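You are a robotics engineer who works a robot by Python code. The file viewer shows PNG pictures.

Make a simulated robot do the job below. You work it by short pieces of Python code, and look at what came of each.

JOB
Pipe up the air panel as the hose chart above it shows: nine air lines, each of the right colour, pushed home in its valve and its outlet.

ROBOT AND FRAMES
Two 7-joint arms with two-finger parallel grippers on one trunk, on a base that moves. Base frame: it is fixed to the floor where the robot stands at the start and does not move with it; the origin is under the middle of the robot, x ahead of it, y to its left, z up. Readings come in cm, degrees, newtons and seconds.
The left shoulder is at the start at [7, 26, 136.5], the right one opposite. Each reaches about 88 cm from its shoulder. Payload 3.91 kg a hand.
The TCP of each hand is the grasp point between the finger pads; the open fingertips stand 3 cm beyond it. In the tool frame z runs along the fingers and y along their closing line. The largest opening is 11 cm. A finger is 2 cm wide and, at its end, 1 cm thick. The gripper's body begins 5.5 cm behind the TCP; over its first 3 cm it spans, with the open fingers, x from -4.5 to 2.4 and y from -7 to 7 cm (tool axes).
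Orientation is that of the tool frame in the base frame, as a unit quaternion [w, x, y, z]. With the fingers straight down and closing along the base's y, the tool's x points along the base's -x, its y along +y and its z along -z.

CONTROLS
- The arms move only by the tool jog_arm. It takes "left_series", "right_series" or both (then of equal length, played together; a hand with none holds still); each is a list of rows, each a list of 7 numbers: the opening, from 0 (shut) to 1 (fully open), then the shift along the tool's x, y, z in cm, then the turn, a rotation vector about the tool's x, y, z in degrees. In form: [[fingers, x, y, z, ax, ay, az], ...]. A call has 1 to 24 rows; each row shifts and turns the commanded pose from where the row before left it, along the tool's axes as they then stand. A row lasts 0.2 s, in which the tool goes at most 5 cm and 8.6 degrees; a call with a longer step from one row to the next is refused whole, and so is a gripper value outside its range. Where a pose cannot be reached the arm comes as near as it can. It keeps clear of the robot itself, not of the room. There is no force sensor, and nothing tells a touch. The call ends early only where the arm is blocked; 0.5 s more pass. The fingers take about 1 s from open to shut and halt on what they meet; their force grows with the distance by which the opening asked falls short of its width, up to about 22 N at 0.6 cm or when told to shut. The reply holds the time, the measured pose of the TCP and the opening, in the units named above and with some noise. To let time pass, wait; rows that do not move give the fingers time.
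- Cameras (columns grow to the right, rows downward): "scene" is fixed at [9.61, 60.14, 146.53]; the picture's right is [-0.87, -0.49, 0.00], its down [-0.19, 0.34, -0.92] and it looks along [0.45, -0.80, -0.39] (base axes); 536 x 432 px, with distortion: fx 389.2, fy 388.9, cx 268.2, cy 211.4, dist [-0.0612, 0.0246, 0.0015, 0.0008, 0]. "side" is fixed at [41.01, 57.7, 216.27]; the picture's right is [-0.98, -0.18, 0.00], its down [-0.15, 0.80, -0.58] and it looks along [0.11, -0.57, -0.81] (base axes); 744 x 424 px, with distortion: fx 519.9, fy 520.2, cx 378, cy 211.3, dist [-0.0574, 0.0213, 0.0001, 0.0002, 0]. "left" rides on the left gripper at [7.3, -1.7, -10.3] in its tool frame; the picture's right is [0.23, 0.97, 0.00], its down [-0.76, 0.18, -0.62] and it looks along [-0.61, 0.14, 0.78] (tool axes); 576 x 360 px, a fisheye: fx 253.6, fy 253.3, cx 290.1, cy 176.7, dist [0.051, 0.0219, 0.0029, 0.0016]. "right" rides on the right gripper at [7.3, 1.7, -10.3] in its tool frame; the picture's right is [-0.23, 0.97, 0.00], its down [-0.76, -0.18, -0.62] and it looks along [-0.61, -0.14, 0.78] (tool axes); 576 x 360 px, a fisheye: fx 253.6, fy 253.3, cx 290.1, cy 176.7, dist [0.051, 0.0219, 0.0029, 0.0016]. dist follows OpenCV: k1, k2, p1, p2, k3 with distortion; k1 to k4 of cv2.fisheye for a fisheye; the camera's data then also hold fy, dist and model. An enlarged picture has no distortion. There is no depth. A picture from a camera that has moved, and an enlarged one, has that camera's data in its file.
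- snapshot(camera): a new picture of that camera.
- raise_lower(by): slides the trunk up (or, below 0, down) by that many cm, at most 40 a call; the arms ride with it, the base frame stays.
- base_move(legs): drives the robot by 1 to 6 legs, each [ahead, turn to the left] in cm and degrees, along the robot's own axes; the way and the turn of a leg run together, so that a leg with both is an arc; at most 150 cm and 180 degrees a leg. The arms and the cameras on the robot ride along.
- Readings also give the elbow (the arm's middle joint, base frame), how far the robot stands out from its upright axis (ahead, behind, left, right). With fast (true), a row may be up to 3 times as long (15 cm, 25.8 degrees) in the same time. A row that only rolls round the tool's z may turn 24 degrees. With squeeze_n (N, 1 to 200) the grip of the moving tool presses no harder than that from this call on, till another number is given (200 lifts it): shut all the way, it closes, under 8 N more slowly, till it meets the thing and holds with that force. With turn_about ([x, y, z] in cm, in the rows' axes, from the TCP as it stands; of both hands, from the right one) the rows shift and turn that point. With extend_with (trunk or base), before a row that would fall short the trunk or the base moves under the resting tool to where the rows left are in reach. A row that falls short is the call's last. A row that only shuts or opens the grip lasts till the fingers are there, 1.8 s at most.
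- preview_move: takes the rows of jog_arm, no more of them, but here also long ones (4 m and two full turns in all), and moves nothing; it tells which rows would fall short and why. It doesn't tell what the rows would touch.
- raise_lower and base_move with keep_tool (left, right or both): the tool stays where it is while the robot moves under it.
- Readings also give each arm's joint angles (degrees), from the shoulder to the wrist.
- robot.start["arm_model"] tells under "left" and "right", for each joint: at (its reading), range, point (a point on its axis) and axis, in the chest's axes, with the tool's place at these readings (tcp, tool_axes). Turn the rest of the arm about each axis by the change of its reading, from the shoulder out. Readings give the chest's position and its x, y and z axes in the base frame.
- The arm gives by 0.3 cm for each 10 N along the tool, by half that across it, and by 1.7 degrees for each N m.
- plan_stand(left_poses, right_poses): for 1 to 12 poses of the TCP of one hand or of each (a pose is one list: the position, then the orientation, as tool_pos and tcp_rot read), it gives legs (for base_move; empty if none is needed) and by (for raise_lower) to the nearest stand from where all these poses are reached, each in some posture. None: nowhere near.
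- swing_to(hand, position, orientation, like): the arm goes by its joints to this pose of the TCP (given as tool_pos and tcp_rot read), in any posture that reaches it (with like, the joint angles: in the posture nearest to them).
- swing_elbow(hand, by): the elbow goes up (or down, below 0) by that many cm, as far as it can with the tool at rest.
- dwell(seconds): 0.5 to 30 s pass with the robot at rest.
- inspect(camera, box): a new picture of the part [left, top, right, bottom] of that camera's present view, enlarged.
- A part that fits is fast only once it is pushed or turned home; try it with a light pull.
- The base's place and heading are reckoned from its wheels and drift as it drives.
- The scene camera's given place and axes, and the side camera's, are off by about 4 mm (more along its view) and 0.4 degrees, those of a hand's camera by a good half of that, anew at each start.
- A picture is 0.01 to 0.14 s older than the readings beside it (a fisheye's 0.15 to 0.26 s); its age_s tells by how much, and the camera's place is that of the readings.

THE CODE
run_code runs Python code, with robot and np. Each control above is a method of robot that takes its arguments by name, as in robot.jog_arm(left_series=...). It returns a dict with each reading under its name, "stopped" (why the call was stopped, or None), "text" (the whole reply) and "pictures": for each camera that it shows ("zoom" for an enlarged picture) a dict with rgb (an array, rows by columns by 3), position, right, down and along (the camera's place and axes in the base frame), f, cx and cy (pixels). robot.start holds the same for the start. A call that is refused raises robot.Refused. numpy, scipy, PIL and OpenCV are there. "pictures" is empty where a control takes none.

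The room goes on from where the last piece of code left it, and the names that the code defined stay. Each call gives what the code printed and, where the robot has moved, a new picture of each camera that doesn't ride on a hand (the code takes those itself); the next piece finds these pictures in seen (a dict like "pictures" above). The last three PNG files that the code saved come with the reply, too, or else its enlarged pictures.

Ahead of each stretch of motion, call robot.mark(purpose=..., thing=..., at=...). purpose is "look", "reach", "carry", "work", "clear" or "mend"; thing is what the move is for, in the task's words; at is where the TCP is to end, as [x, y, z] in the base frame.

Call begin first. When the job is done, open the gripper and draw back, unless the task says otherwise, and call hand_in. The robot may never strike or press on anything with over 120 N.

Request:
begin()

```text
The code runs in /workdir/runs/start0.
time: 0.0
left_tool_pos: [45.71, 1.49, 134.77]
left_tcp_rot: [0.0, 0.0, 1.0, 0.0]
left_width: 11.01
left_joint angles: [145.9, -1.7, -123.8, 98.4, -45.1, 50.3, -166.3]
left_elbow: [29.63, 22.1, 166.9]
right_tool_pos: [35.78, -38.87, 137.29]
right_tcp_rot: [0.0, -0.001, 1.0, 0.001]
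right_width: 10.98
right_joint angles: [-6.8, 136.6, 29.7, 125.3, -70.9, 46.4, 149.3]
right_elbow: [13.09, -50.67, 164.24]
trunk travel left (down, up): [-87.5, 6.5]
robot x, y, heading: [-0.03, -0.11, 0.1]
stands out: [50.7, 28.4, 32.7, 59.0]
chest position: [0.01, 0.02, 136.39]
chest axes: [[1.0, 0.0, -0.0001], [0.0, 1.0, 0.0002], [0.0001, -0.0002, 1.0]]
at 0 s; pictures: scene, side
```

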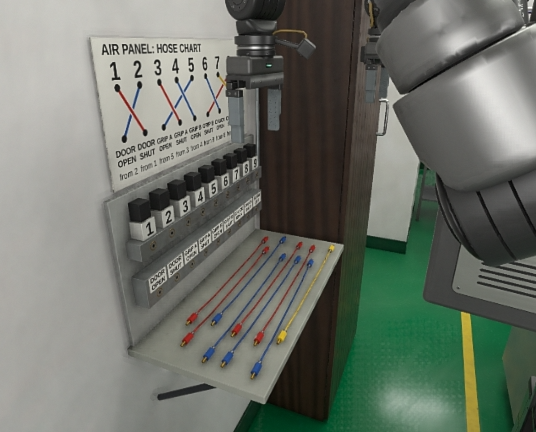

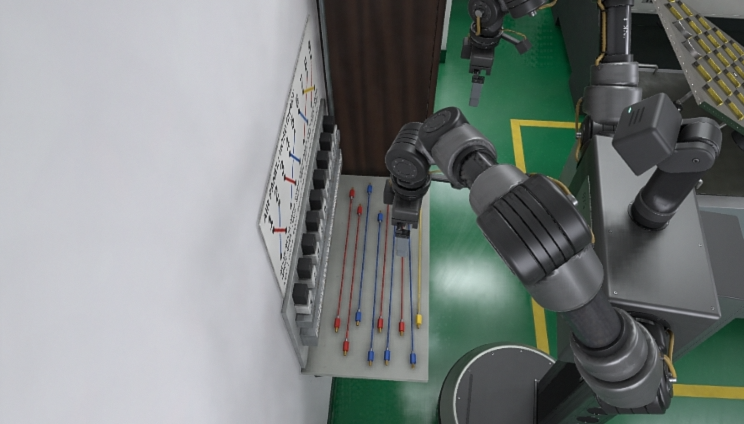

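```python
from PIL import Image
import cv2
print(robot.start.keys())
print(robot.start['text'])
print(robot.start['arm_model'])
def save(p,name): Image.fromarray(np.asarray(p['rgb']).astype(np.uint8)).save(name)
for k,p in robot.start['pictures'].items():
    print(k,{a:b for a,b in p.items() if a!='rgb'})
z=robot.inspect(camera='scene',box=[80,25,280,200]); save(z['pictures']['zoom'],'a.png'); z1=z['pictures']['zoom']
print({a:b for a,b in z1.items() if a!='rgb'}, z1['rgb'].shape)
z=robot.inspect(camera='scene',box=[100,140,280,320]); save(z['pictures']['zoom'],'b.png'); z2=z['pictures']['zoom']
z=robot.inspect(camera='scene',box=[160,220,360,400]); save(z['pictures']['zoom'],'c.png'); z3=z['pictures']['zoom']
```

```text
dict_keys(['stopped', 'text', 'time', 'left_tool_pos', 'left_tcp_rot', 'left_width', 'left_joint angles', 'left_elbow', 'right_tool_pos', 'right_tcp_rot', 'right_width', 'right_joint angles', 'right_elbow', 'trunk travel left (down, up)', 'robot x, y, heading', 'stands out', 'chest position', 'chest axes', 'pictures', 'arm_model'])
time: 0.0
left_tool_pos: [45.71, 1.49, 134.77]
left_tcp_rot: [0.0, 0.0, 1.0, 0.0]
left_width: 11.01
left_joint angles: [145.9, -1.7, -123.8, 98.4, -45.1, 50.3, -166.3]
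left_elbow: [29.63, 22.1, 166.9]
right_tool_pos: [35.78, -38.87, 137.29]
right_tcp_rot: [0.0, -0.001, 1.0, 0.001]
right_width: 10.98
right_joint angles: [-6.8, 136.6, 29.7, 125.3, -70.9, 46.4, 149.3]
right_elbow: [13.09, -50.67, 164.24]
trunk travel left (down, up): [-87.5, 6.5]
robot x, y, heading: [-0.03, -0.11, 0.1]
stands out: [50.7, 28.4, 32.7, 59.0]
chest position: [0.01, 0.02, 136.39]
chest axes: [[1.0, 0.0, -0.0001], [0.0, 1.0, 0.0002], [0.0001, -0.0002, 1.0]]
{'left': {'at': [145.89, -1.68, -123.84, 98.44, -45.12, 50.34, -166.31], 'range': [[-66.0, 170.0], [-23.0, 147.0], [-147.0, 147.0], [2.0, 144.0], [-84.0, 84.0], [-115.0, 115.0], [-172.0, 172.0]], 'point': [[6.98, 18.8, 0.0], [6.98, 26.04, 0.0], [13.34, 25.71, 9.4], [29.58, 22.36, 30.29], [39.86, 2.93, 22.23], [45.66, 1.52, 17.28], [45.66, 1.52, 11.78]], 'axis': [[0.0, -1.0, 0.0002], [-0.828, 0.0001, 0.5607], [-0.5605, 0.0292, -0.8277], [0.6969, 0.5566, -0.4523], [-0.6201, 0.1508, -0.7699], [0.2364, 0.9716, -0.0001], [-0.0001, 0.0001, 1.0]], 'slides': [False, False, False, False, False, False, False], 'tcp': [45.66, 1.52, -1.72], 'tool_axes': [[-1.0, -0.0002, -0.0001], [-0.0002, 1.0, -0.0001], [0.0001, -0.0001, -1.0]]}, 'right': {'at': [-6.83, 136.61, 29.75, 125.27, -70.88, 46.39, 149.29], 'range': [[-66.0, 170.0], [-23.0, 147.0], [-147.0, 147.0], [2.0, 144.0], [-84.0, 84.0], [-115.0, 115.0], [-172.0, 172.0]], 'point': [[6.98, -18.75, 0.01], [6.98, -25.99, 0.01], [7.96, -33.79, 8.21], [13.05, -50.86, 28.05], [30.83, -35.92, 25.08], [35.66, -38.79, 19.74], [35.67, -38.79, 14.24]], 'axis': [[0.0, -1.0, 0.0002], [-0.9929, 0.0, 0.1188], [0.0863, -0.6868, 0.7217], [-0.4218, 0.6311, 0.651], [0.5917, -0.3525, 0.725], [0.511, 0.8596, 0.0009], [0.0017, 0.0, -1.0]], 'slides': [False, False, False, False, False, False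, False], 'tcp': [35.69, -38.79, 0.74], 'tool_axes': [[-1.0, 0.0003, -0.0017], [0.0003, 1.0, 0.0], [0.0017, 0.0, -1.0]]}}
scene {'position': array([  9.61,  60.14, 146.53]), 'right': array([-0.8713, -0.4908,  0.    ]), 'down': array([-0.1938,  0.344 , -0.9188]), 'along': array([ 0.4509, -0.8005, -0.3948]), 'f': 389.2, 'cx': 268.2, 'cy': 211.4, 'fy': 388.9, 'dist': array([-0.0612,  0.0246,  0.0015,  0.0008,  0.    ]), 'model': 'radial', 'age_s': 0.088}
right {'position': array([ 28.42, -37.11, 147.51]), 'right': array([2.277e-01, 9.738e-01, 4.000e-04]), 'down': array([ 0.7606, -0.1781,  0.6243]), 'along': array([ 0.608 , -0.1418, -0.7812]), 'f': 253.6, 'cx': 290.1, 'cy': 176.7, 'fy': 253.3, 'dist': array([0.051 , 0.0219, 0.0029, 0.0016]), 'model': 'fisheye', 'age_s': 0.235}
left {'position': array([ 38.55,  -0.32, 145.19]), 'right': array([-0.2259,  0.9742,  0.0014]), 'down': array([0.7629, 0.176 , 0.6222]), 'along': array([ 0.6058,  0.1416, -0.7828]), 'f': 253.6, 'cx': 290.1, 'cy': 176.7, 'fy': 253.3, 'dist': array([0.051 , 0.0219, 0.0029, 0.0016]), 'model': 'fisheye', 'age_s': 0.161}
side {'position': array([ 41.01,  57.7 , 216.27]), 'right': array([-0.9828, -0.1845,  0.    ]), 'down': array([-0.1501,  0.7994, -0.5817]), 'along': array([ 0.1073, -0.5717, -0.8134]), 'f': 519.9, 'cx': 378.0, 'cy': 211.3, 'fy': 520.2, 'dist': array([-0.0574,  0.0213,  0.0001,  0.0002,  0.    ]), 'model': 'radial', 'age_s': 0.066}
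{'position': array([  9.61,  60.14, 146.53]), 'right': array([-0.8713, -0.4908,  0.    ]), 'down': array([-0.1938,  0.344 , -0.9188]), 'along': array([ 0.4509, -0.8005, -0.3948]), 'f': 935.8, 'cx': 486.2, 'cy': 461.3, 'age_s': 0.088} (434, 536, 3)
at 0 s; pictures: a.png, b.png, c.png
```

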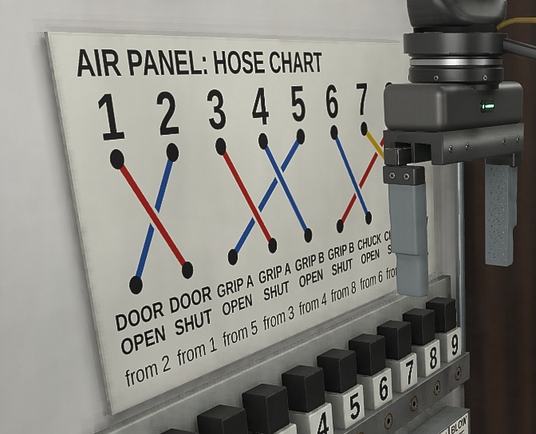

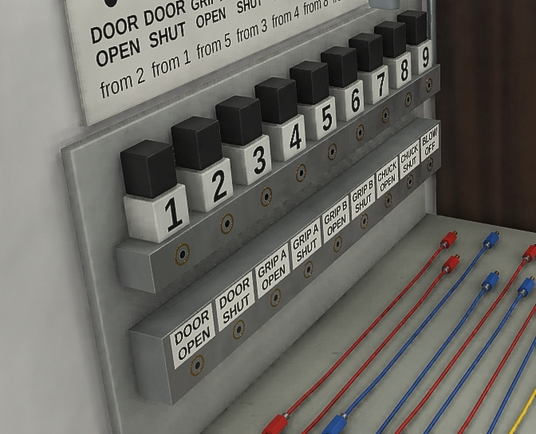

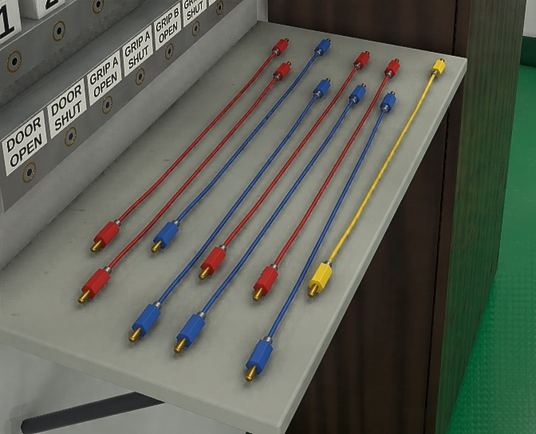

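```python
pl=robot.snapshot(camera='left')['pictures']['left']; save(pl,'a.png')
pr=robot.snapshot(camera='right')['pictures']['right']; save(pr,'b.png')
z=robot.inspect(camera='side',box=[240,0,380,300]); save(z['pictures']['zoom'],'c.png'); z4=z['pictures']['zoom']
```

```text
at 0 s; pictures: a.png, b.png, c.png
```

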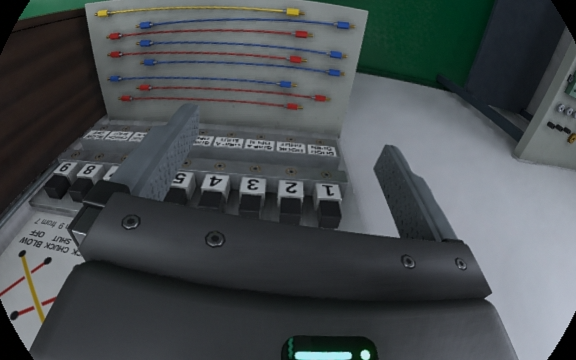

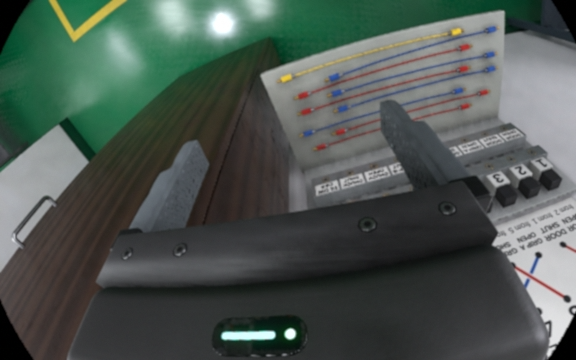

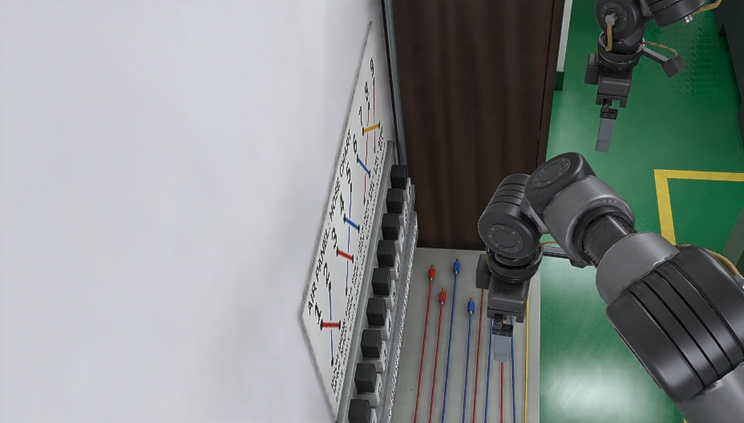

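```python
z=robot.inspect(camera='left',box=[0,190,130,340]); p=z['pictures']['zoom']; Image.fromarray(p['rgb'][::-1,::-1]).save('a.png'); zl1=p
z=robot.inspect(camera='side',box=[255,20,335,260]); save(z['pictures']['zoom'],'b.png')
z=robot.inspect(camera='left',box=[80,0,380,130]); save(z['pictures']['zoom'],'c.png'); zl2=z['pictures']['zoom']
```

```text
at 0 s; pictures: a.png, b.png, c.png
```

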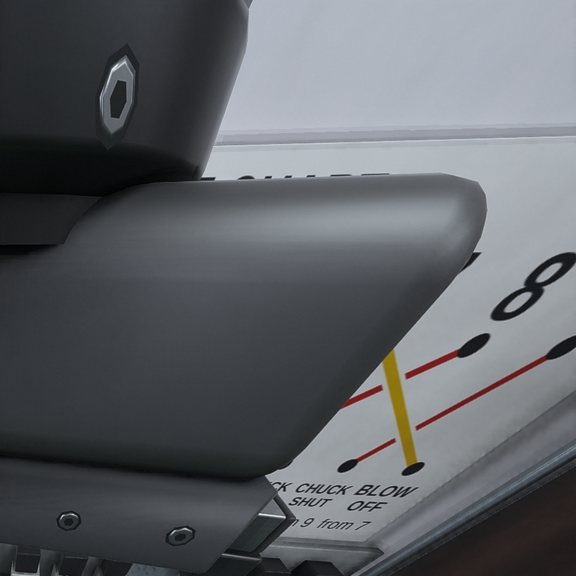

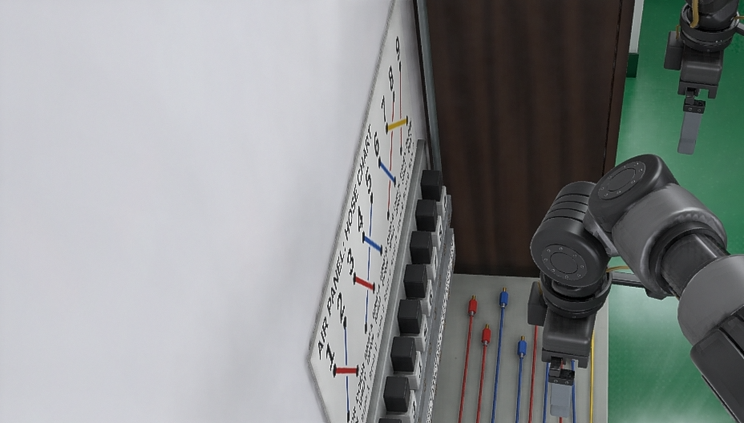

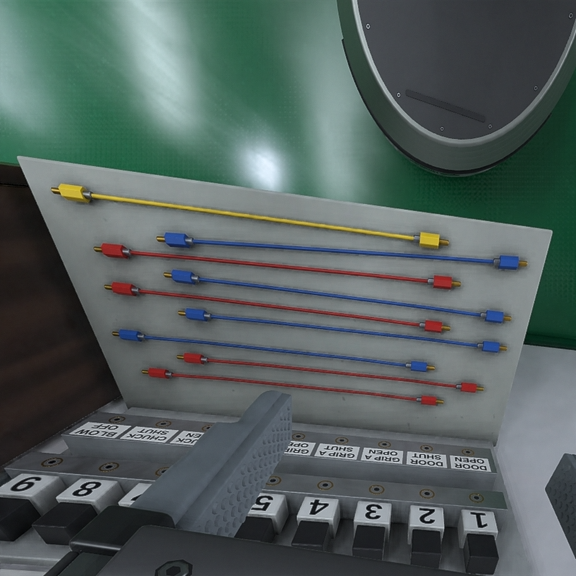

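```python
def zoom(cam,box,name=None):
    p=robot.inspect(camera=cam,box=[int(b) for b in box])['pictures']['zoom']
    if name: save(p,name)
    return p
za=zoom('scene',[170,300,300,390],'a.png')
zb=zoom('side',[325,300,435,380],'b.png')
zc=zoom('left',[270,0,365,115],'c.png')
for p in (za,zb,zc): print(p['rgb'].shape,{a:b for a,b in p.items() if a!='rgb'})
```

```text
(434, 536, 3) {'position': array([  9.61,  60.14, 146.53]), 'right': array([-0.8713, -0.4908,  0.    ]), 'down': array([-0.1938,  0.344 , -0.9188]), 'along': array([ 0.4509, -0.8005, -0.3948]), 'f': 1583.0, 'cx': 405.5, 'cy': -332.4, 'age_s': 0.088}
(423, 744, 3) {'position': array([ 41.01,  57.7 , 216.27]), 'right': array([-0.9828, -0.1845,  0.    ]), 'down': array([-0.1501,  0.7994, -0.5817]), 'along': array([ 0.1073, -0.5717, -0.8134]), 'f': 2721.9, 'cx': 361.3, 'cy': -464.9, 'age_s': 0.066}
(576, 576, 3) {'position': array([ 38.55,  -0.32, 145.19]), 'right': array([-0.2259,  0.9742,  0.0014]), 'down': array([0.7629, 0.176 , 0.6222]), 'along': array([ 0.6058,  0.1416, -0.7828]), 'f': 993.3, 'cx': 159.4, 'cy': 822.4, 'age_s': 0.161}
at 0 s; pictures: a.png, b.png, c.png
```

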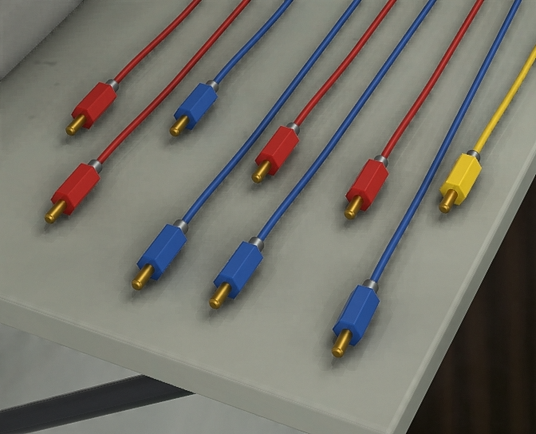

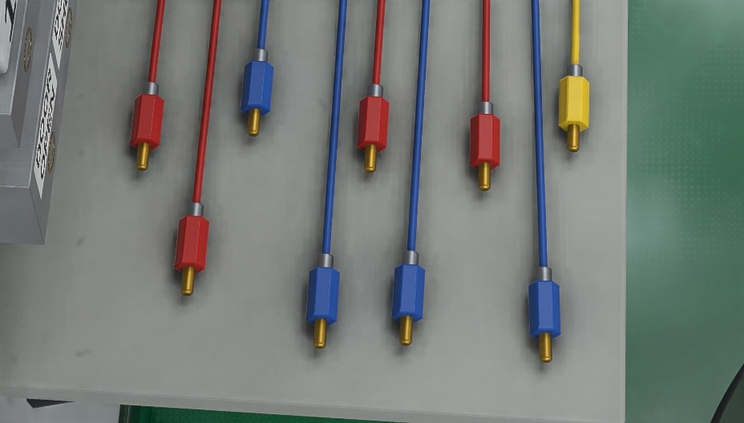

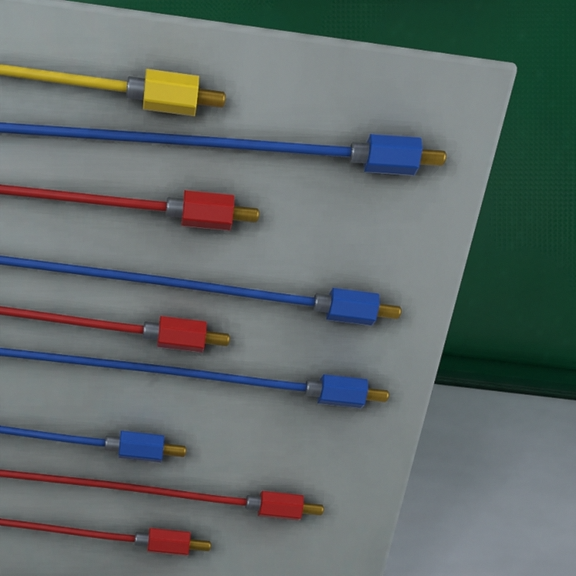

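```python
from scipy.spatial.transform import Rotation as Rot
from scipy.optimize import least_squares
np.set_printoptions(precision=3,suppress=True,linewidth=160)
def camR(p): 
    M=np.array([p['right'],p['down'],p['along']],float)
    u,s,vt=np.linalg.svd(M); return u@vt
def ray(p,u,v):
    fy=p.get('fy',p['f'])
    if 'dist' in p:
        K=np.array([[p['f'],0,p['cx']],[0,fy,p['cy']],[0,0,1]])
        pt=np.array([[[u,v]]],float)
        if p['model']=='fisheye': x,y=cv2.fisheye.undistortPoints(pt,K,np.array(p['dist'],float))[0,0]
        else: x,y=cv2.undistortPoints(pt,K,np.array(p['dist'],float))[0,0]
    else: x,y=(u-p['cx'])/p['f'],(v-p['cy'])/fy
    d=camR(p).T@np.array([x,y,1.]); return np.array(p['position'],float),d/np.linalg.norm(d)
def proj(p,X):
    X=np.atleast_2d(np.array(X,float)); c=(X-p['position'])@camR(p).T
    fy=p.get('fy',p['f'])
    if 'dist' in p:
        K=np.array([[p['f'],0,p['cx']],[0,fy,p['cy']],[0,0,1]])
        if p['model']=='fisheye':
            r=np.hypot(c[:,0],c[:,1])+1e-12; th=np.arctan2(r,c[:,2]); k=p['dist']
            td=th*(1+k[0]*th**2+k[1]*th**4+k[2]*th**6+k[3]*th**8)
            o=np.c_[p['f']*td*c[:,0]/r+p['cx'],fy*td*c[:,1]/r+p['cy']]
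        else: o=cv2.projectPoints(c,np.zeros(3),np.zeros(3),K,np.array(p['dist'],float))[0][:,0]
    else: o=np.c_[p['f']*c[:,0]/c[:,2]+p['cx'],fy*c[:,1]/c[:,2]+p['cy']]
    return o[0] if len(o)==1 else o
def tri(*obs):
    A=np.zeros((3,3));b=np.zeros(3);rs=[ray(*o) for o in obs]
    for o,d in rs:
        M=np.eye(3)-np.outer(d,d);A+=M;b+=M@o
    X=np.linalg.solve(A,b)
    return X,np.array([np.linalg.norm(np.cross(X-o,d)) for o,d in rs])
def onplane(p,u,v,ax,val):
    o,d=ray(p,u,v); return o+d*(val-o[ax])/d[ax]
for a,b,c in [((71,131),(143,168),(211,546)),((50,219),(187,293),(324,510)),((338,353),(545,360),(446,158)),((446,209),(573,150),(226,99))]:
    print(tri((za,*a),(zb,*b),(zc,*c)))
zd=zoom('scene',[130,190,220,300],'a.png')
ze=zoom('left',[225,125,345,215],'b.png')
zf=zoom('left',[60,115,180,205],'c.png')
```

```text
(array([61.074,  7.824, 88.26 ]), array([0.59 , 0.375, 0.423]))
(array([57.476, 13.67 , 88.308]), array([0.591, 0.43 , 0.42 ]))
(array([39.942, 13.766, 88.278]), array([0.578, 0.555, 0.385]))
(array([40.096,  2.931, 88.114]), array([0.618, 0.545, 0.393]))
at 0 s; pictures: a.png, b.png, c.png
```

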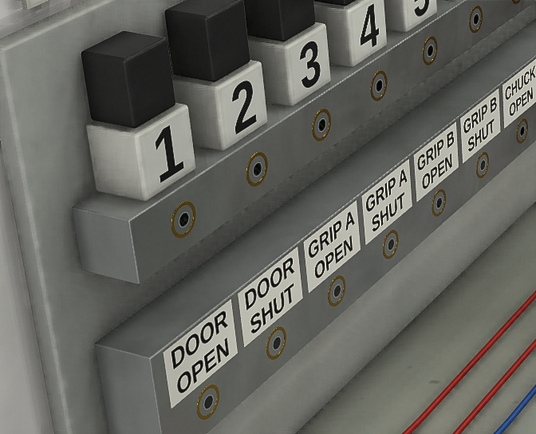

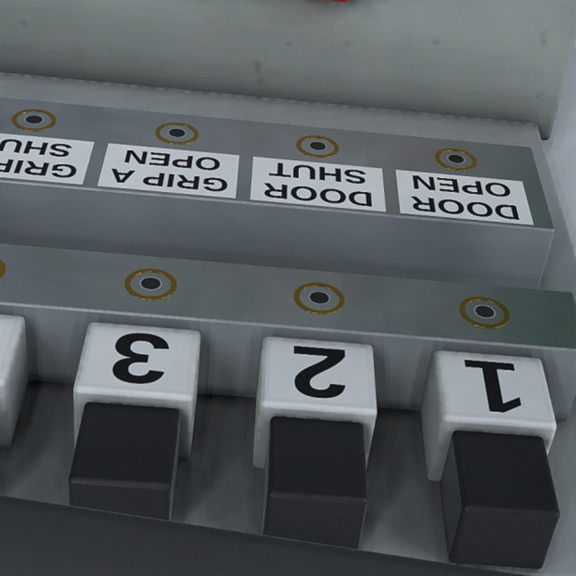

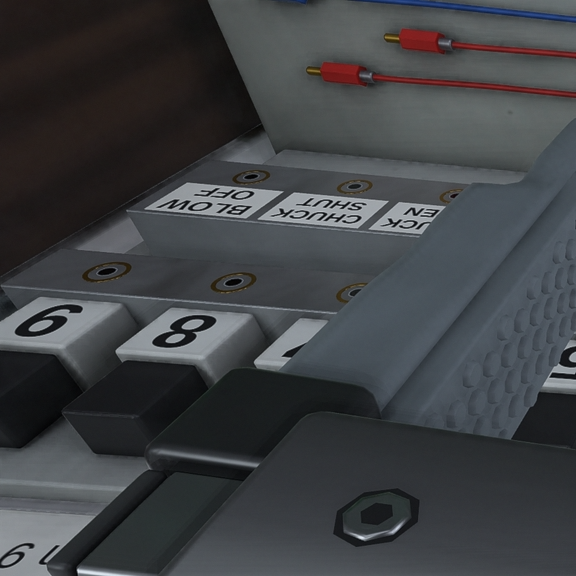

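```python
zg=zoom('scene',[190,160,275,240],'a.png')
zh=zoom('right',[270,50,365,160],'b.png')
zi=zoom('right',[425,5,520,120],'c.png')
```

```text
at 0 s; pictures: a.png, b.png, c.png
```

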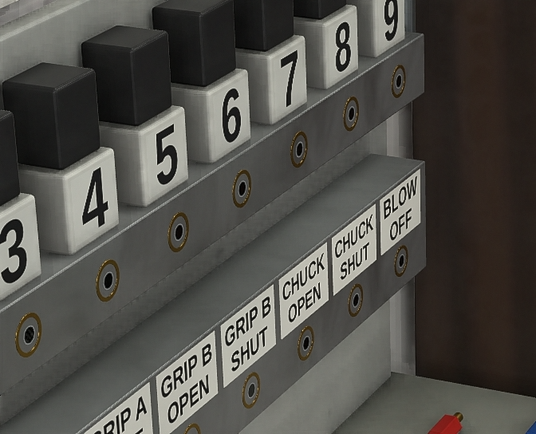

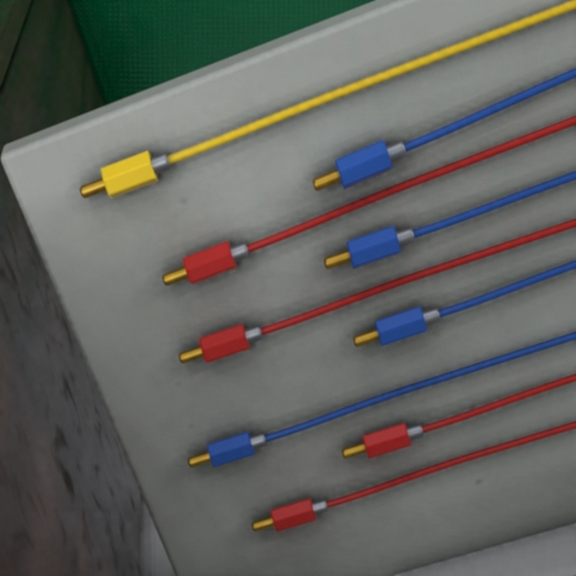

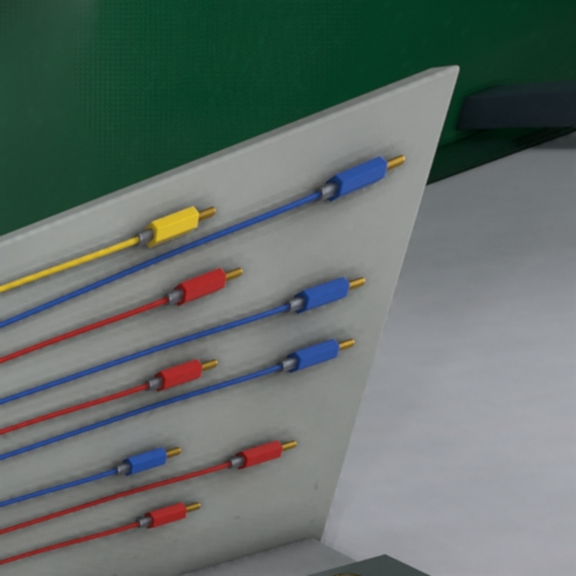

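```python
zj=zoom('scene',[250,225,345,280],'a.png')
zk=zoom('left',[85,0,180,110],'b.png')
zm=zoom('side',[325,165,435,235],'c.png')
```

```text
at 0 s; pictures: a.png, b.png, c.png
```

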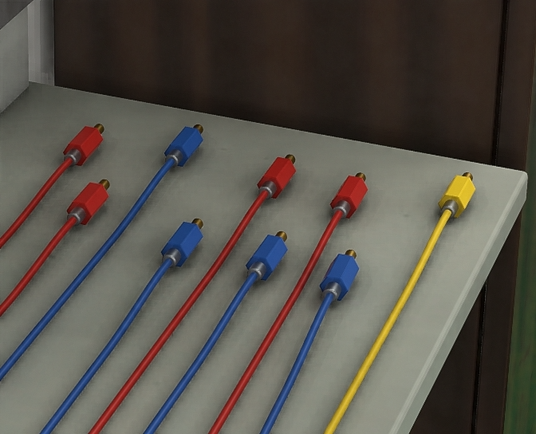

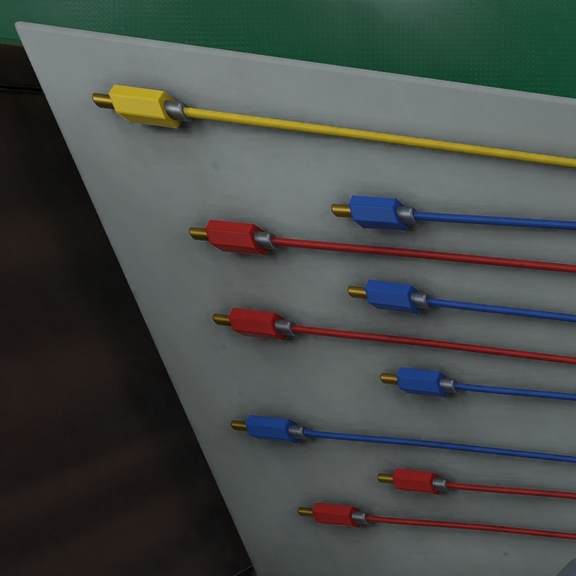

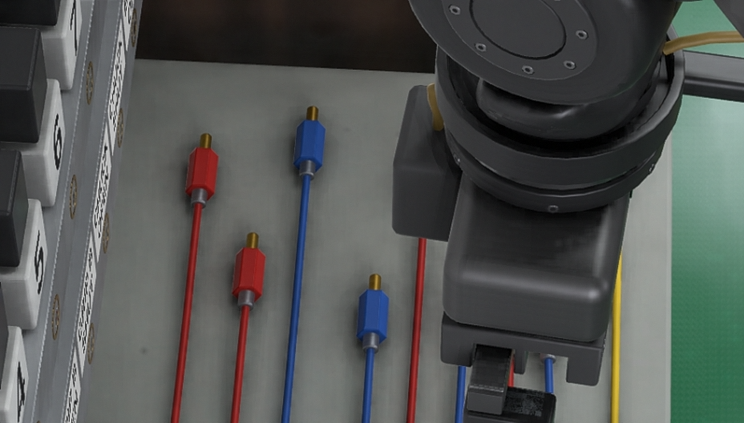

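```python
from scipy import ndimage as ndi
def cmask(rgb,col):
    a=rgb.astype(float); r,g,b=a[...,0],a[...,1],a[...,2]
    if col=='r': return (r>1.6*g)&(r>1.6*b)&(r>50)
    if col=='b': return (b>1.6*r)&(b>1.25*g)&(b>45)
    if col=='y': return (r>2.0*b)&(g>1.8*b)&(g>0.76*r)&(r>90)
def body(p,u,v,col,k=13):
    m=ndi.binary_fill_holes(ndi.binary_closing(cmask(p['rgb'],col),iterations=1))
    mo=cv2.morphologyEx(m.astype(np.uint8),cv2.MORPH_OPEN,cv2.getStructuringElement(cv2.MORPH_ELLIPSE,(k,k)))
    lab,n=ndi.label(mo); l=lab[int(v),int(u)]
    if l==0: return None
    yy,xx=np.nonzero(lab==l); return xx.mean(),yy.mean()
def hole(p,u,v,r=7):
    g=p['rgb'].astype(float).mean(2); u=int(u);v=int(v)
    w=g[v-r:v+r+1,u-r:u+r+1]; t=(w.min()+np.percentile(w,80))/2
    lab,n=ndi.label(w<t); ws=ndi.gaussian_filter(w,1.5); i=np.unravel_index(np.argmin(ws),w.shape); l=lab[i]
    yy,xx=np.nonzero(lab==l); return xx.mean()+u-r,yy.mean()+v-r
cols='rrbbrbrby'
O=[]
def addb(cam,p,side,L):
    for i,uv in enumerate(L):
        if uv is None: continue
        c=body(p,*uv,cols[i]); 
        if c is None or np.hypot(c[0]-uv[0],c[1]-uv[1])>6: print('chk',cam,side,i,uv,c)
        if c is not None: O.append((cam,p,f'h{i}{side}',c))
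addb('scene',za,'L',[(94,104),(75,187),(196,104),(163,251),(277,149),(237,267),(367,184),(356,313),(461,177)])
addb('side',zb,'L',[(147,120),(191,243),(257,86),(322,294),(373,122),(408,291),(485,140),(544,307),(574,100)])
addb('left',zc,'L',[(169,541),(282,504),(141,445),(344,390),(182,333),(354,305),(208,210),(394,154),(171,92)])
addb('right',zi,'L',[(167,514),(262,453),(147,460),(314,354),(181,374),(325,294),(202,284),(359,176),(174,224)])
addb('scene',zj,'R',[(84,143),(89,200),(184,145),(183,242),(277,175),(267,255),(349,194),(340,275),(458,193)])
addb('left',zk,'R',[(334,514),(414,481),(269,428),(420,381),(253,323),(391,295),(233,236),(377,212),(139,104)])
addb('right',zh,'R',[(293,514),(387,439),(230,448),(401,325),(224,342),(374,246),(210,261),(364,163),(129,173)])
addb('side',zm,'R',[(202,171),(248,272),(309,144),(373,314)])
def addh(cam,p,D):
    for k,uv in D.items():
        c=hole(p,*uv,r=9 if cam=='left' else 6)
        if np.hypot(c[0]-uv[0],c[1]-uv[1])>2.5: print('chk',cam,k,uv,c)
        O.append((cam,p,k,c))
addh('scene',zd,dict(v1=(183,218),v2=(257,169),v3=(321,124),v4=(379,85),v5=(430,50),v6=(476,19),o1=(208,401),o2=(276,343),o3=(336,290),o4=(390,244),o5=(439,202),o6=(483,164),o7=(522,130)))
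addh('scene',zg,dict(v3=(29,334),v4=(108,280),v5=(178,231),v6=(242,187),v7=(299,149),v8=(351,113),v9=(399,80),o6=(251,389),o7=(306,342),o8=(356,299),o9=(402,260)))
addh('left',ze,dict(v1=(484,312),v2=(319,297),v3=(150,283),o1=(456,159),o2=(317,146),o3=(177,132),o4=(34,119)))
addh('left',zf,dict(v9=(106,272),v8=(233,282),o9=(251,177),o8=(354,186)))
names=sorted({o[2] for o in O})
init={}
for n in names:
    ob=[(o[1],*o[3]) for o in O if o[2]==n]
    if len({o[0] for o in O if o[2]==n})>1:
        init[n],e=tri(*ob); print(n,init[n],e)
```

```text
h0L [61.276  5.386 88.409] [0.55  0.517 0.347 0.215]
h0R [ 66.475 -37.449  88.394] [0.77  0.294 0.395 0.63 ]
h1L [57.692 11.219 88.4  ] [0.522 0.521 0.358 0.182]
h1R [ 62.815 -31.609  88.411] [0.745 0.27  0.378 0.632]
h2L [56.197  2.565 88.474] [0.579 0.556 0.32  0.219]
h2R [ 61.373 -40.203  88.421] [0.788 0.276 0.406 0.667]
h3L [50.896 12.556 88.485] [0.546 0.551 0.361 0.156]
h3R [ 56.226 -30.155  88.443] [0.744 0.244 0.363 0.65 ]
h4L [50.102  3.452 88.453] [0.587 0.569 0.293 0.196]
h4R [ 54.72  -39.202  88.677] [0.567 0.521 0.172]
h5L [46.872 11.675 88.506] [0.57  0.566 0.346 0.151]
h5R [ 51.399 -30.944  88.659] [0.544 0.483 0.155]
h6L [44.45   3.37  88.444] [0.599 0.593 0.277 0.184]
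h6R [ 50.321 -39.136  88.676] [0.575 0.508 0.183]
h7L [40.294 11.297 88.519] [0.578 0.594 0.327 0.125]
h7R [ 47.31  -30.972  88.627] [0.545 0.471 0.171]
h8L [40.359  0.57  88.462] [0.579 0.591 0.21  0.202]
h8R [ 45.19  -42.121  88.651] [0.599 0.502 0.236]
o1 [63.433 12.022 98.841] [0.417 0.417]
o2 [64.188  5.801 98.813] [0.429 0.429]
o3 [64.952 -0.415 98.779] [0.442 0.442]
o4 [65.697 -6.651 98.763] [0.463 0.463]
o8 [ 68.884 -31.835  98.477] [0.51 0.51]
o9 [ 69.695 -38.19   98.4  ] [0.521 0.521]
v1 [ 63.417  12.022 109.999] [0.415 0.415]
v2 [ 64.161   5.821 109.985] [0.431 0.431]
v3 [ 64.794  -0.431 109.882] [0.3   0.301 0.6  ]
v8 [ 68.846 -31.737 109.724] [0.523 0.523]
v9 [ 69.671 -38.11  109.652] [0.536 0.536]
at 0 s; pictures: none, as the robot has not moved
```

```python
cams=['scene','side','left','right']
def corr(p,c):
    q=dict(p); R=camR(p); R2=Rot.from_rotvec(np.radians(c[3:])).as_matrix().T@R
    q['position']=np.array(p['position'])+R.T@c[:3]; q['right'],q['down'],q['along']=R2; return q
hn=[n for n in names if n[0]=='h']
def portpos(pp,n):
    x0,y0,yaw,pitch,zv,zo=pp[:6]
    t=np.array([np.sin(yaw),-np.cos(yaw),0]); i=int(n[1])-1
    return np.array([x0,y0,zv if n[0]=='v' else zo])+t*pitch*i
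def unpack(x):
    C={c:x[6*i:6*i+6] for i,c in enumerate(cams)}; pp=x[24:30]; zh_=x[30]
    P={n:np.r_[x[31+2*i:33+2*i],zh_] for i,n in enumerate(hn)}
    for n in names:
        if n[0]!='h': P[n]=portpos(pp,n)
    return C,pp,P
def res(x):
    C,pp,P=unpack(x); r=[]
    for cam,p,n,uv in O:
        r+=list((proj(corr(p,C[cam]),P[n])-uv)/(1.0 if n[0]=='h' else 0.6))
    for c in cams:
        s=np.array([.3,.3,.6,.3,.3,.3])*(1 if c in('scene','side') else .55); r+=list(C[c]/s)
    return np.array(r)
x0=np.r_[np.zeros(24),63.4,12,0.12,6.3,110,98.8,88.4,np.concatenate([init[n][:2] for n in hn])]
s=least_squares(res,x0); C,pp,P=unpack(s.x)
print(np.sqrt(np.mean(s.fun**2)),np.abs(s.fun).max()); print(C); print(pp,np.degrees(pp[2]))
cov=np.linalg.inv(s.jac.T@s.jac); print(np.sqrt(np.diag(cov))[:33])
for n in names: print(n,P[n])
for i in range(9):
    d=P[f'h{i}L']-P[f'h{i}R']; print(i,np.linalg.norm(d),np.degrees(np.arctan2(-d[0],d[1])))
```

```text
0.3630879972849885 1.3165197088496003
{'scene': array([-0.243, -0.088,  0.38 ,  0.156, -0.264,  0.095]), 'side': array([ 0.059,  0.119, -0.268, -0.06 ,  0.221,  0.136]), 'left': array([ 0.012, -0.217,  0.161, -0.011,  0.021,  0.095]), 'right': array([ 0.001,  0.168, -0.27 , -0.155,  0.18 ,  0.05 ])}
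[ 63.548  12.116   0.119   6.215 110.134  99.102] 6.830327646629849
[0.184 0.191 0.291 0.047 0.093 0.066 0.266 0.258 0.392 0.102 0.115 0.122 0.128 0.124 0.193 0.076 0.078 0.081 0.148 0.134 0.203 0.115 0.119 0.088 0.197 0.151
 0.002 0.024 0.227 0.26  0.291 0.197 0.145]
h0L [61.12   5.63  89.001]
h0R [ 66.257 -36.921  89.001]
h1L [57.56  11.43  89.001]
h1R [ 62.634 -31.127  89.001]
h2L [56.091  2.82  89.001]
h2R [ 61.201 -39.665  89.001]
h3L [50.827 12.757 89.001]
h3R [ 56.103 -29.691  89.001]
h4L [50.031  3.709 89.001]
h4R [ 54.951 -38.866  89.001]
h5L [46.83  11.884 89.001]
h5R [ 51.626 -30.623  89.001]
h6L [44.418  3.631 89.001]
h6R [ 50.569 -38.791  89.001]
h7L [40.295 11.511 89.001]
h7R [ 47.546 -30.635  89.001]
h8L [40.355  0.845 89.001]
h8R [ 45.455 -41.753  89.001]
o1 [63.548 12.116 99.102]
o2 [64.288  5.945 99.102]
o3 [65.027 -0.226 99.102]
o4 [65.766 -6.396 99.102]
o5 [ 66.505 -12.567  99.102]
o6 [ 67.244 -18.737  99.102]
o7 [ 67.983 -24.908  99.102]
o8 [ 68.722 -31.078  99.102]
o9 [ 69.461 -37.249  99.102]
v1 [ 63.548  12.116 110.134]
v2 [ 64.288   5.945 110.134]
v3 [ 65.027  -0.226 110.134]
v4 [ 65.766  -6.396 110.134]
v5 [ 66.505 -12.567 110.134]
v6 [ 67.244 -18.737 110.134]
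v7 [ 67.983 -24.908 110.134]
v8 [ 68.722 -31.078 110.134]
v9 [ 69.461 -37.249 110.134]
0 42.860287226160295 6.883527274209128
1 42.858721881251896 6.799361972211466
2 42.79149521324566 6.857693164895482
3 42.77430075293798 7.085227133452672
4 42.85884886087293 6.593021582932766
5 42.77578243415595 6.4375925851360325
6 42.86558380370557 8.250781361943943
7 42.764466657625285 9.761818418854583
8 42.90210853842147 6.827304512778572
at 0 s; pictures: none, as the robot has not moved
```

```python
CC=C
yaw=pp[2]; N=np.array([np.cos(yaw),np.sin(yaw),0]); T=np.array([np.sin(yaw),-np.cos(yaw),0]); U=np.array([0,0,1.])
O0=np.array([pp[0],pp[1],0])
def toP(X): X=np.array(X)-O0; return np.array([X@T,X@N,X[...,2]]).T
def frP(t,n,z): return O0+t*T+n*N+z*U
for n in hn: print(n,toP(P[n]))
def q2R(q): return Rot.from_quat([q[1],q[2],q[3],q[0]]).as_matrix()
def R2q(R): q=Rot.from_matrix(R).as_quat(); return [float(q[3]),float(q[0]),float(q[1]),float(q[2])]
def drawbox(img,p,pos,R,lo,hi,col):
    c=np.array([[x,y,z] for x in(lo[0],hi[0]) for y in(lo[1],hi[1]) for z in(lo[2],hi[2])]); uv=proj(p,c@R.T+pos)
    for i in range(8):
        for j in range(i+1,8):
            if bin(i^j).count('1')==1: cv2.line(img,tuple(np.round(uv[i]).astype(int)),tuple(np.round(uv[j]).astype(int)),col,1)
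st=robot.start
g1=zoom('scene',[210,0,330,130]); g2=zoom('side',[370,110,470,265]); g3=zoom('side',[445,0,545,115])
for g,cam,h,nm in((g1,'scene','left','a.png'),(g2,'side','left','b.png'),(g3,'side','right','c.png')):
    p=corr(g,CC[cam]); img=g['rgb'].copy(); pos=np.array(st[h+'_tool_pos']); R=q2R(st[h+'_tcp_rot'])
    drawbox(img,p,pos,R,[-4.5,-7,-8.5],[2.4,7,-5.5],(255,255,0))
    drawbox(img,p,pos,R,[-1,5.5,-3],[1,6.5,3],(255,0,0)); drawbox(img,p,pos,R,[-1,-6.5,-3],[1,-5.5,3],(255,0,0))
    Image.fromarray(img).resize((img.shape[1]*2,img.shape[0]*2),Image.LANCZOS).save(nm)
```

```text
h0L [ 6.15  -3.182 89.001]
h0R [49.011 -3.142 89.001]
h1L [-0.032 -6.027 89.001]
h1R [42.827 -6.05  89.001]
h2L [ 8.342 -8.51  89.001]
h2R [51.134 -8.489 89.001]
h3L [ -2.15  -12.555  89.001]
h3R [ 40.624 -12.365  89.001]
h4L [  6.739 -14.422  89.001]
h4R [ 49.597 -14.599  89.001]
h5L [ -1.758 -16.627  89.001]
h5R [ 41.017 -16.92   89.001]
h6L [  6.149 -20.004  89.001]
h6R [ 49.002 -18.941  89.001]
h7L [ -2.165 -23.16   89.001]
h7R [ 40.544 -20.973  89.001]
h8L [  8.432 -24.37   89.001]
h8R [ 51.334 -24.372  89.001]
at 0 s; pictures: a.png, b.png, c.png
```

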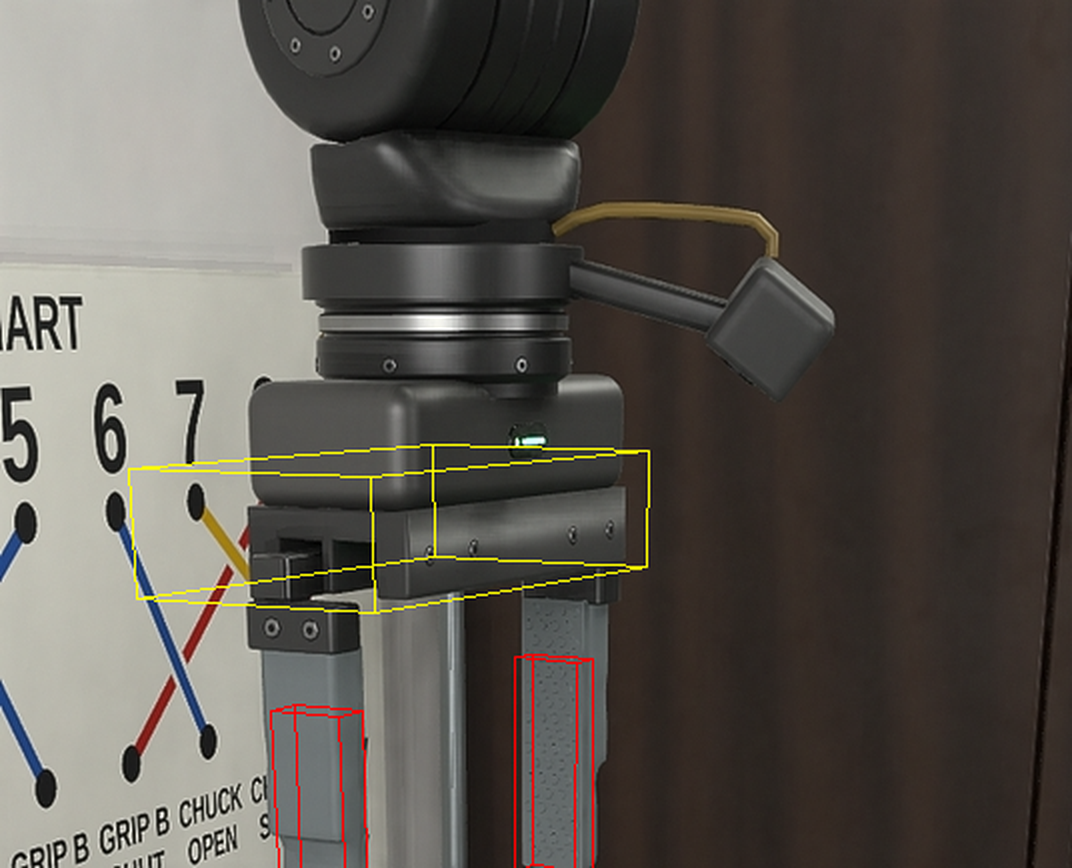

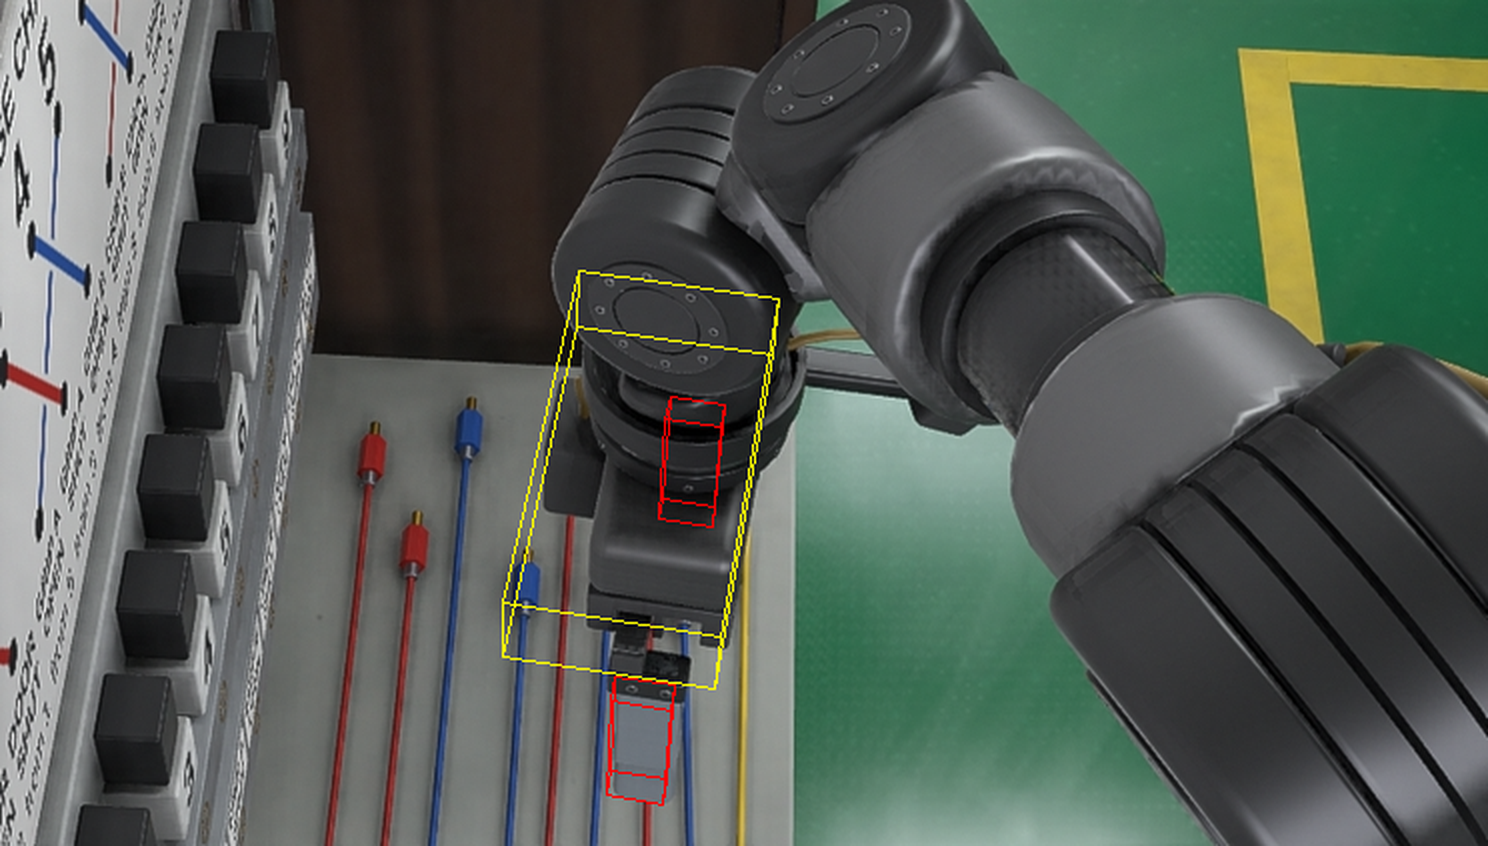

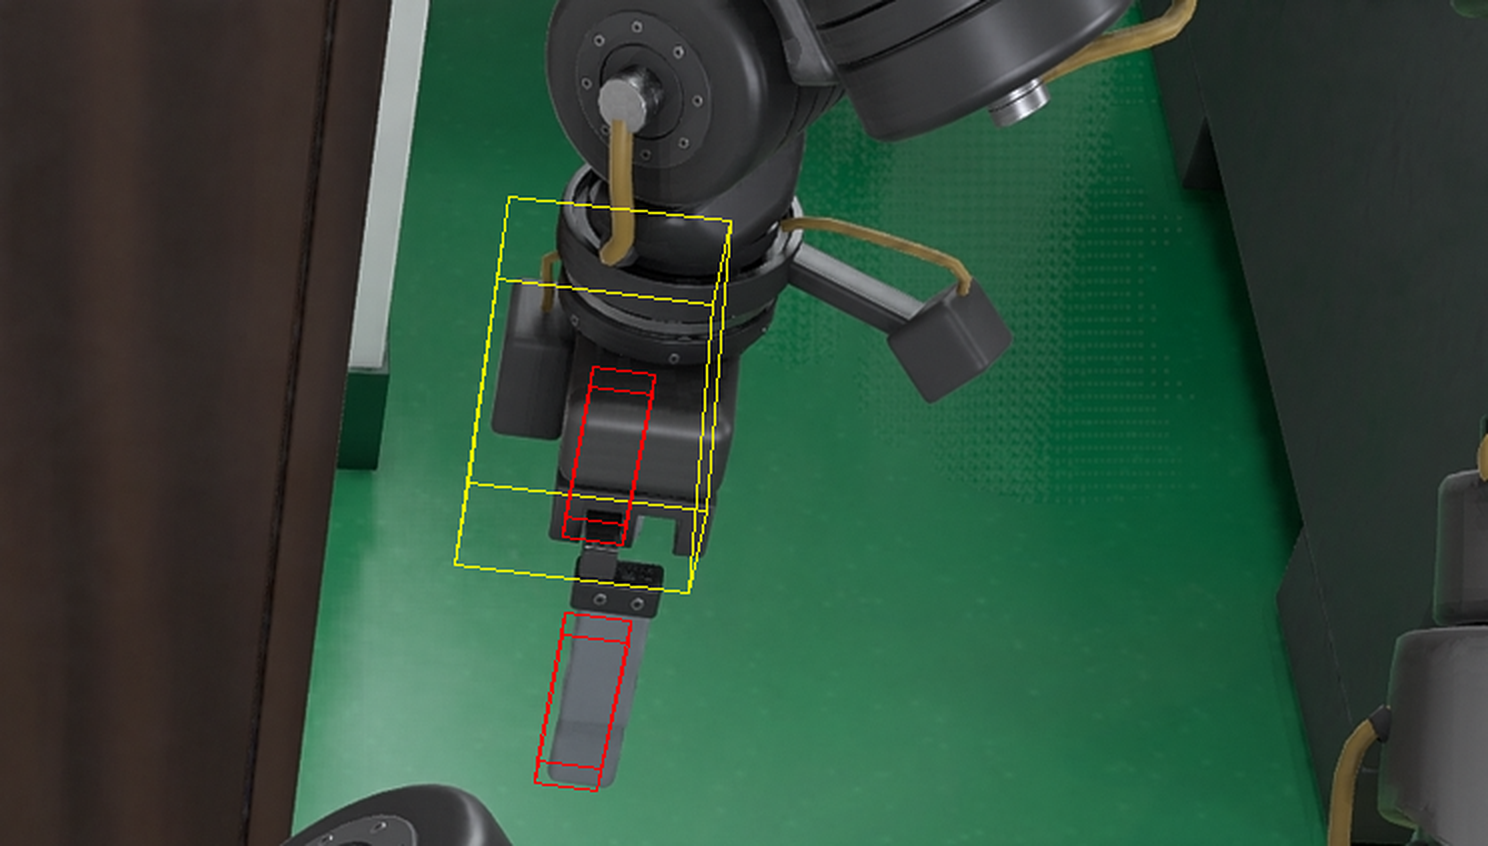

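```python
g1=zoom('scene',[215,80,295,145]); g2=zoom('left',[145,85,225,165]); g3=zoom('left',[355,130,435,210])
out=[]
for g,cam,h in((g1,'scene','left'),(g2,'left','left'),(g3,'left','left')):
    p=corr(g,CC[cam]); img=g['rgb'].copy(); pos=np.array(st[h+'_tool_pos']); R=q2R(st[h+'_tcp_rot'])
    drawbox(img,p,pos,R,[-1,5.5,0],[1,6.5,3],(255,0,0)); drawbox(img,p,pos,R,[-1,-6.5,0],[1,-5.5,3],(255,0,0))
    out.append(np.vstack([g['rgb'],img]) if cam=='scene' else np.hstack([g['rgb'],img]))
for o,nm in zip(out,'abc'): Image.fromarray(o).save(nm+'.png')
```

```text
at 0 s; pictures: a.png, b.png, c.png
```

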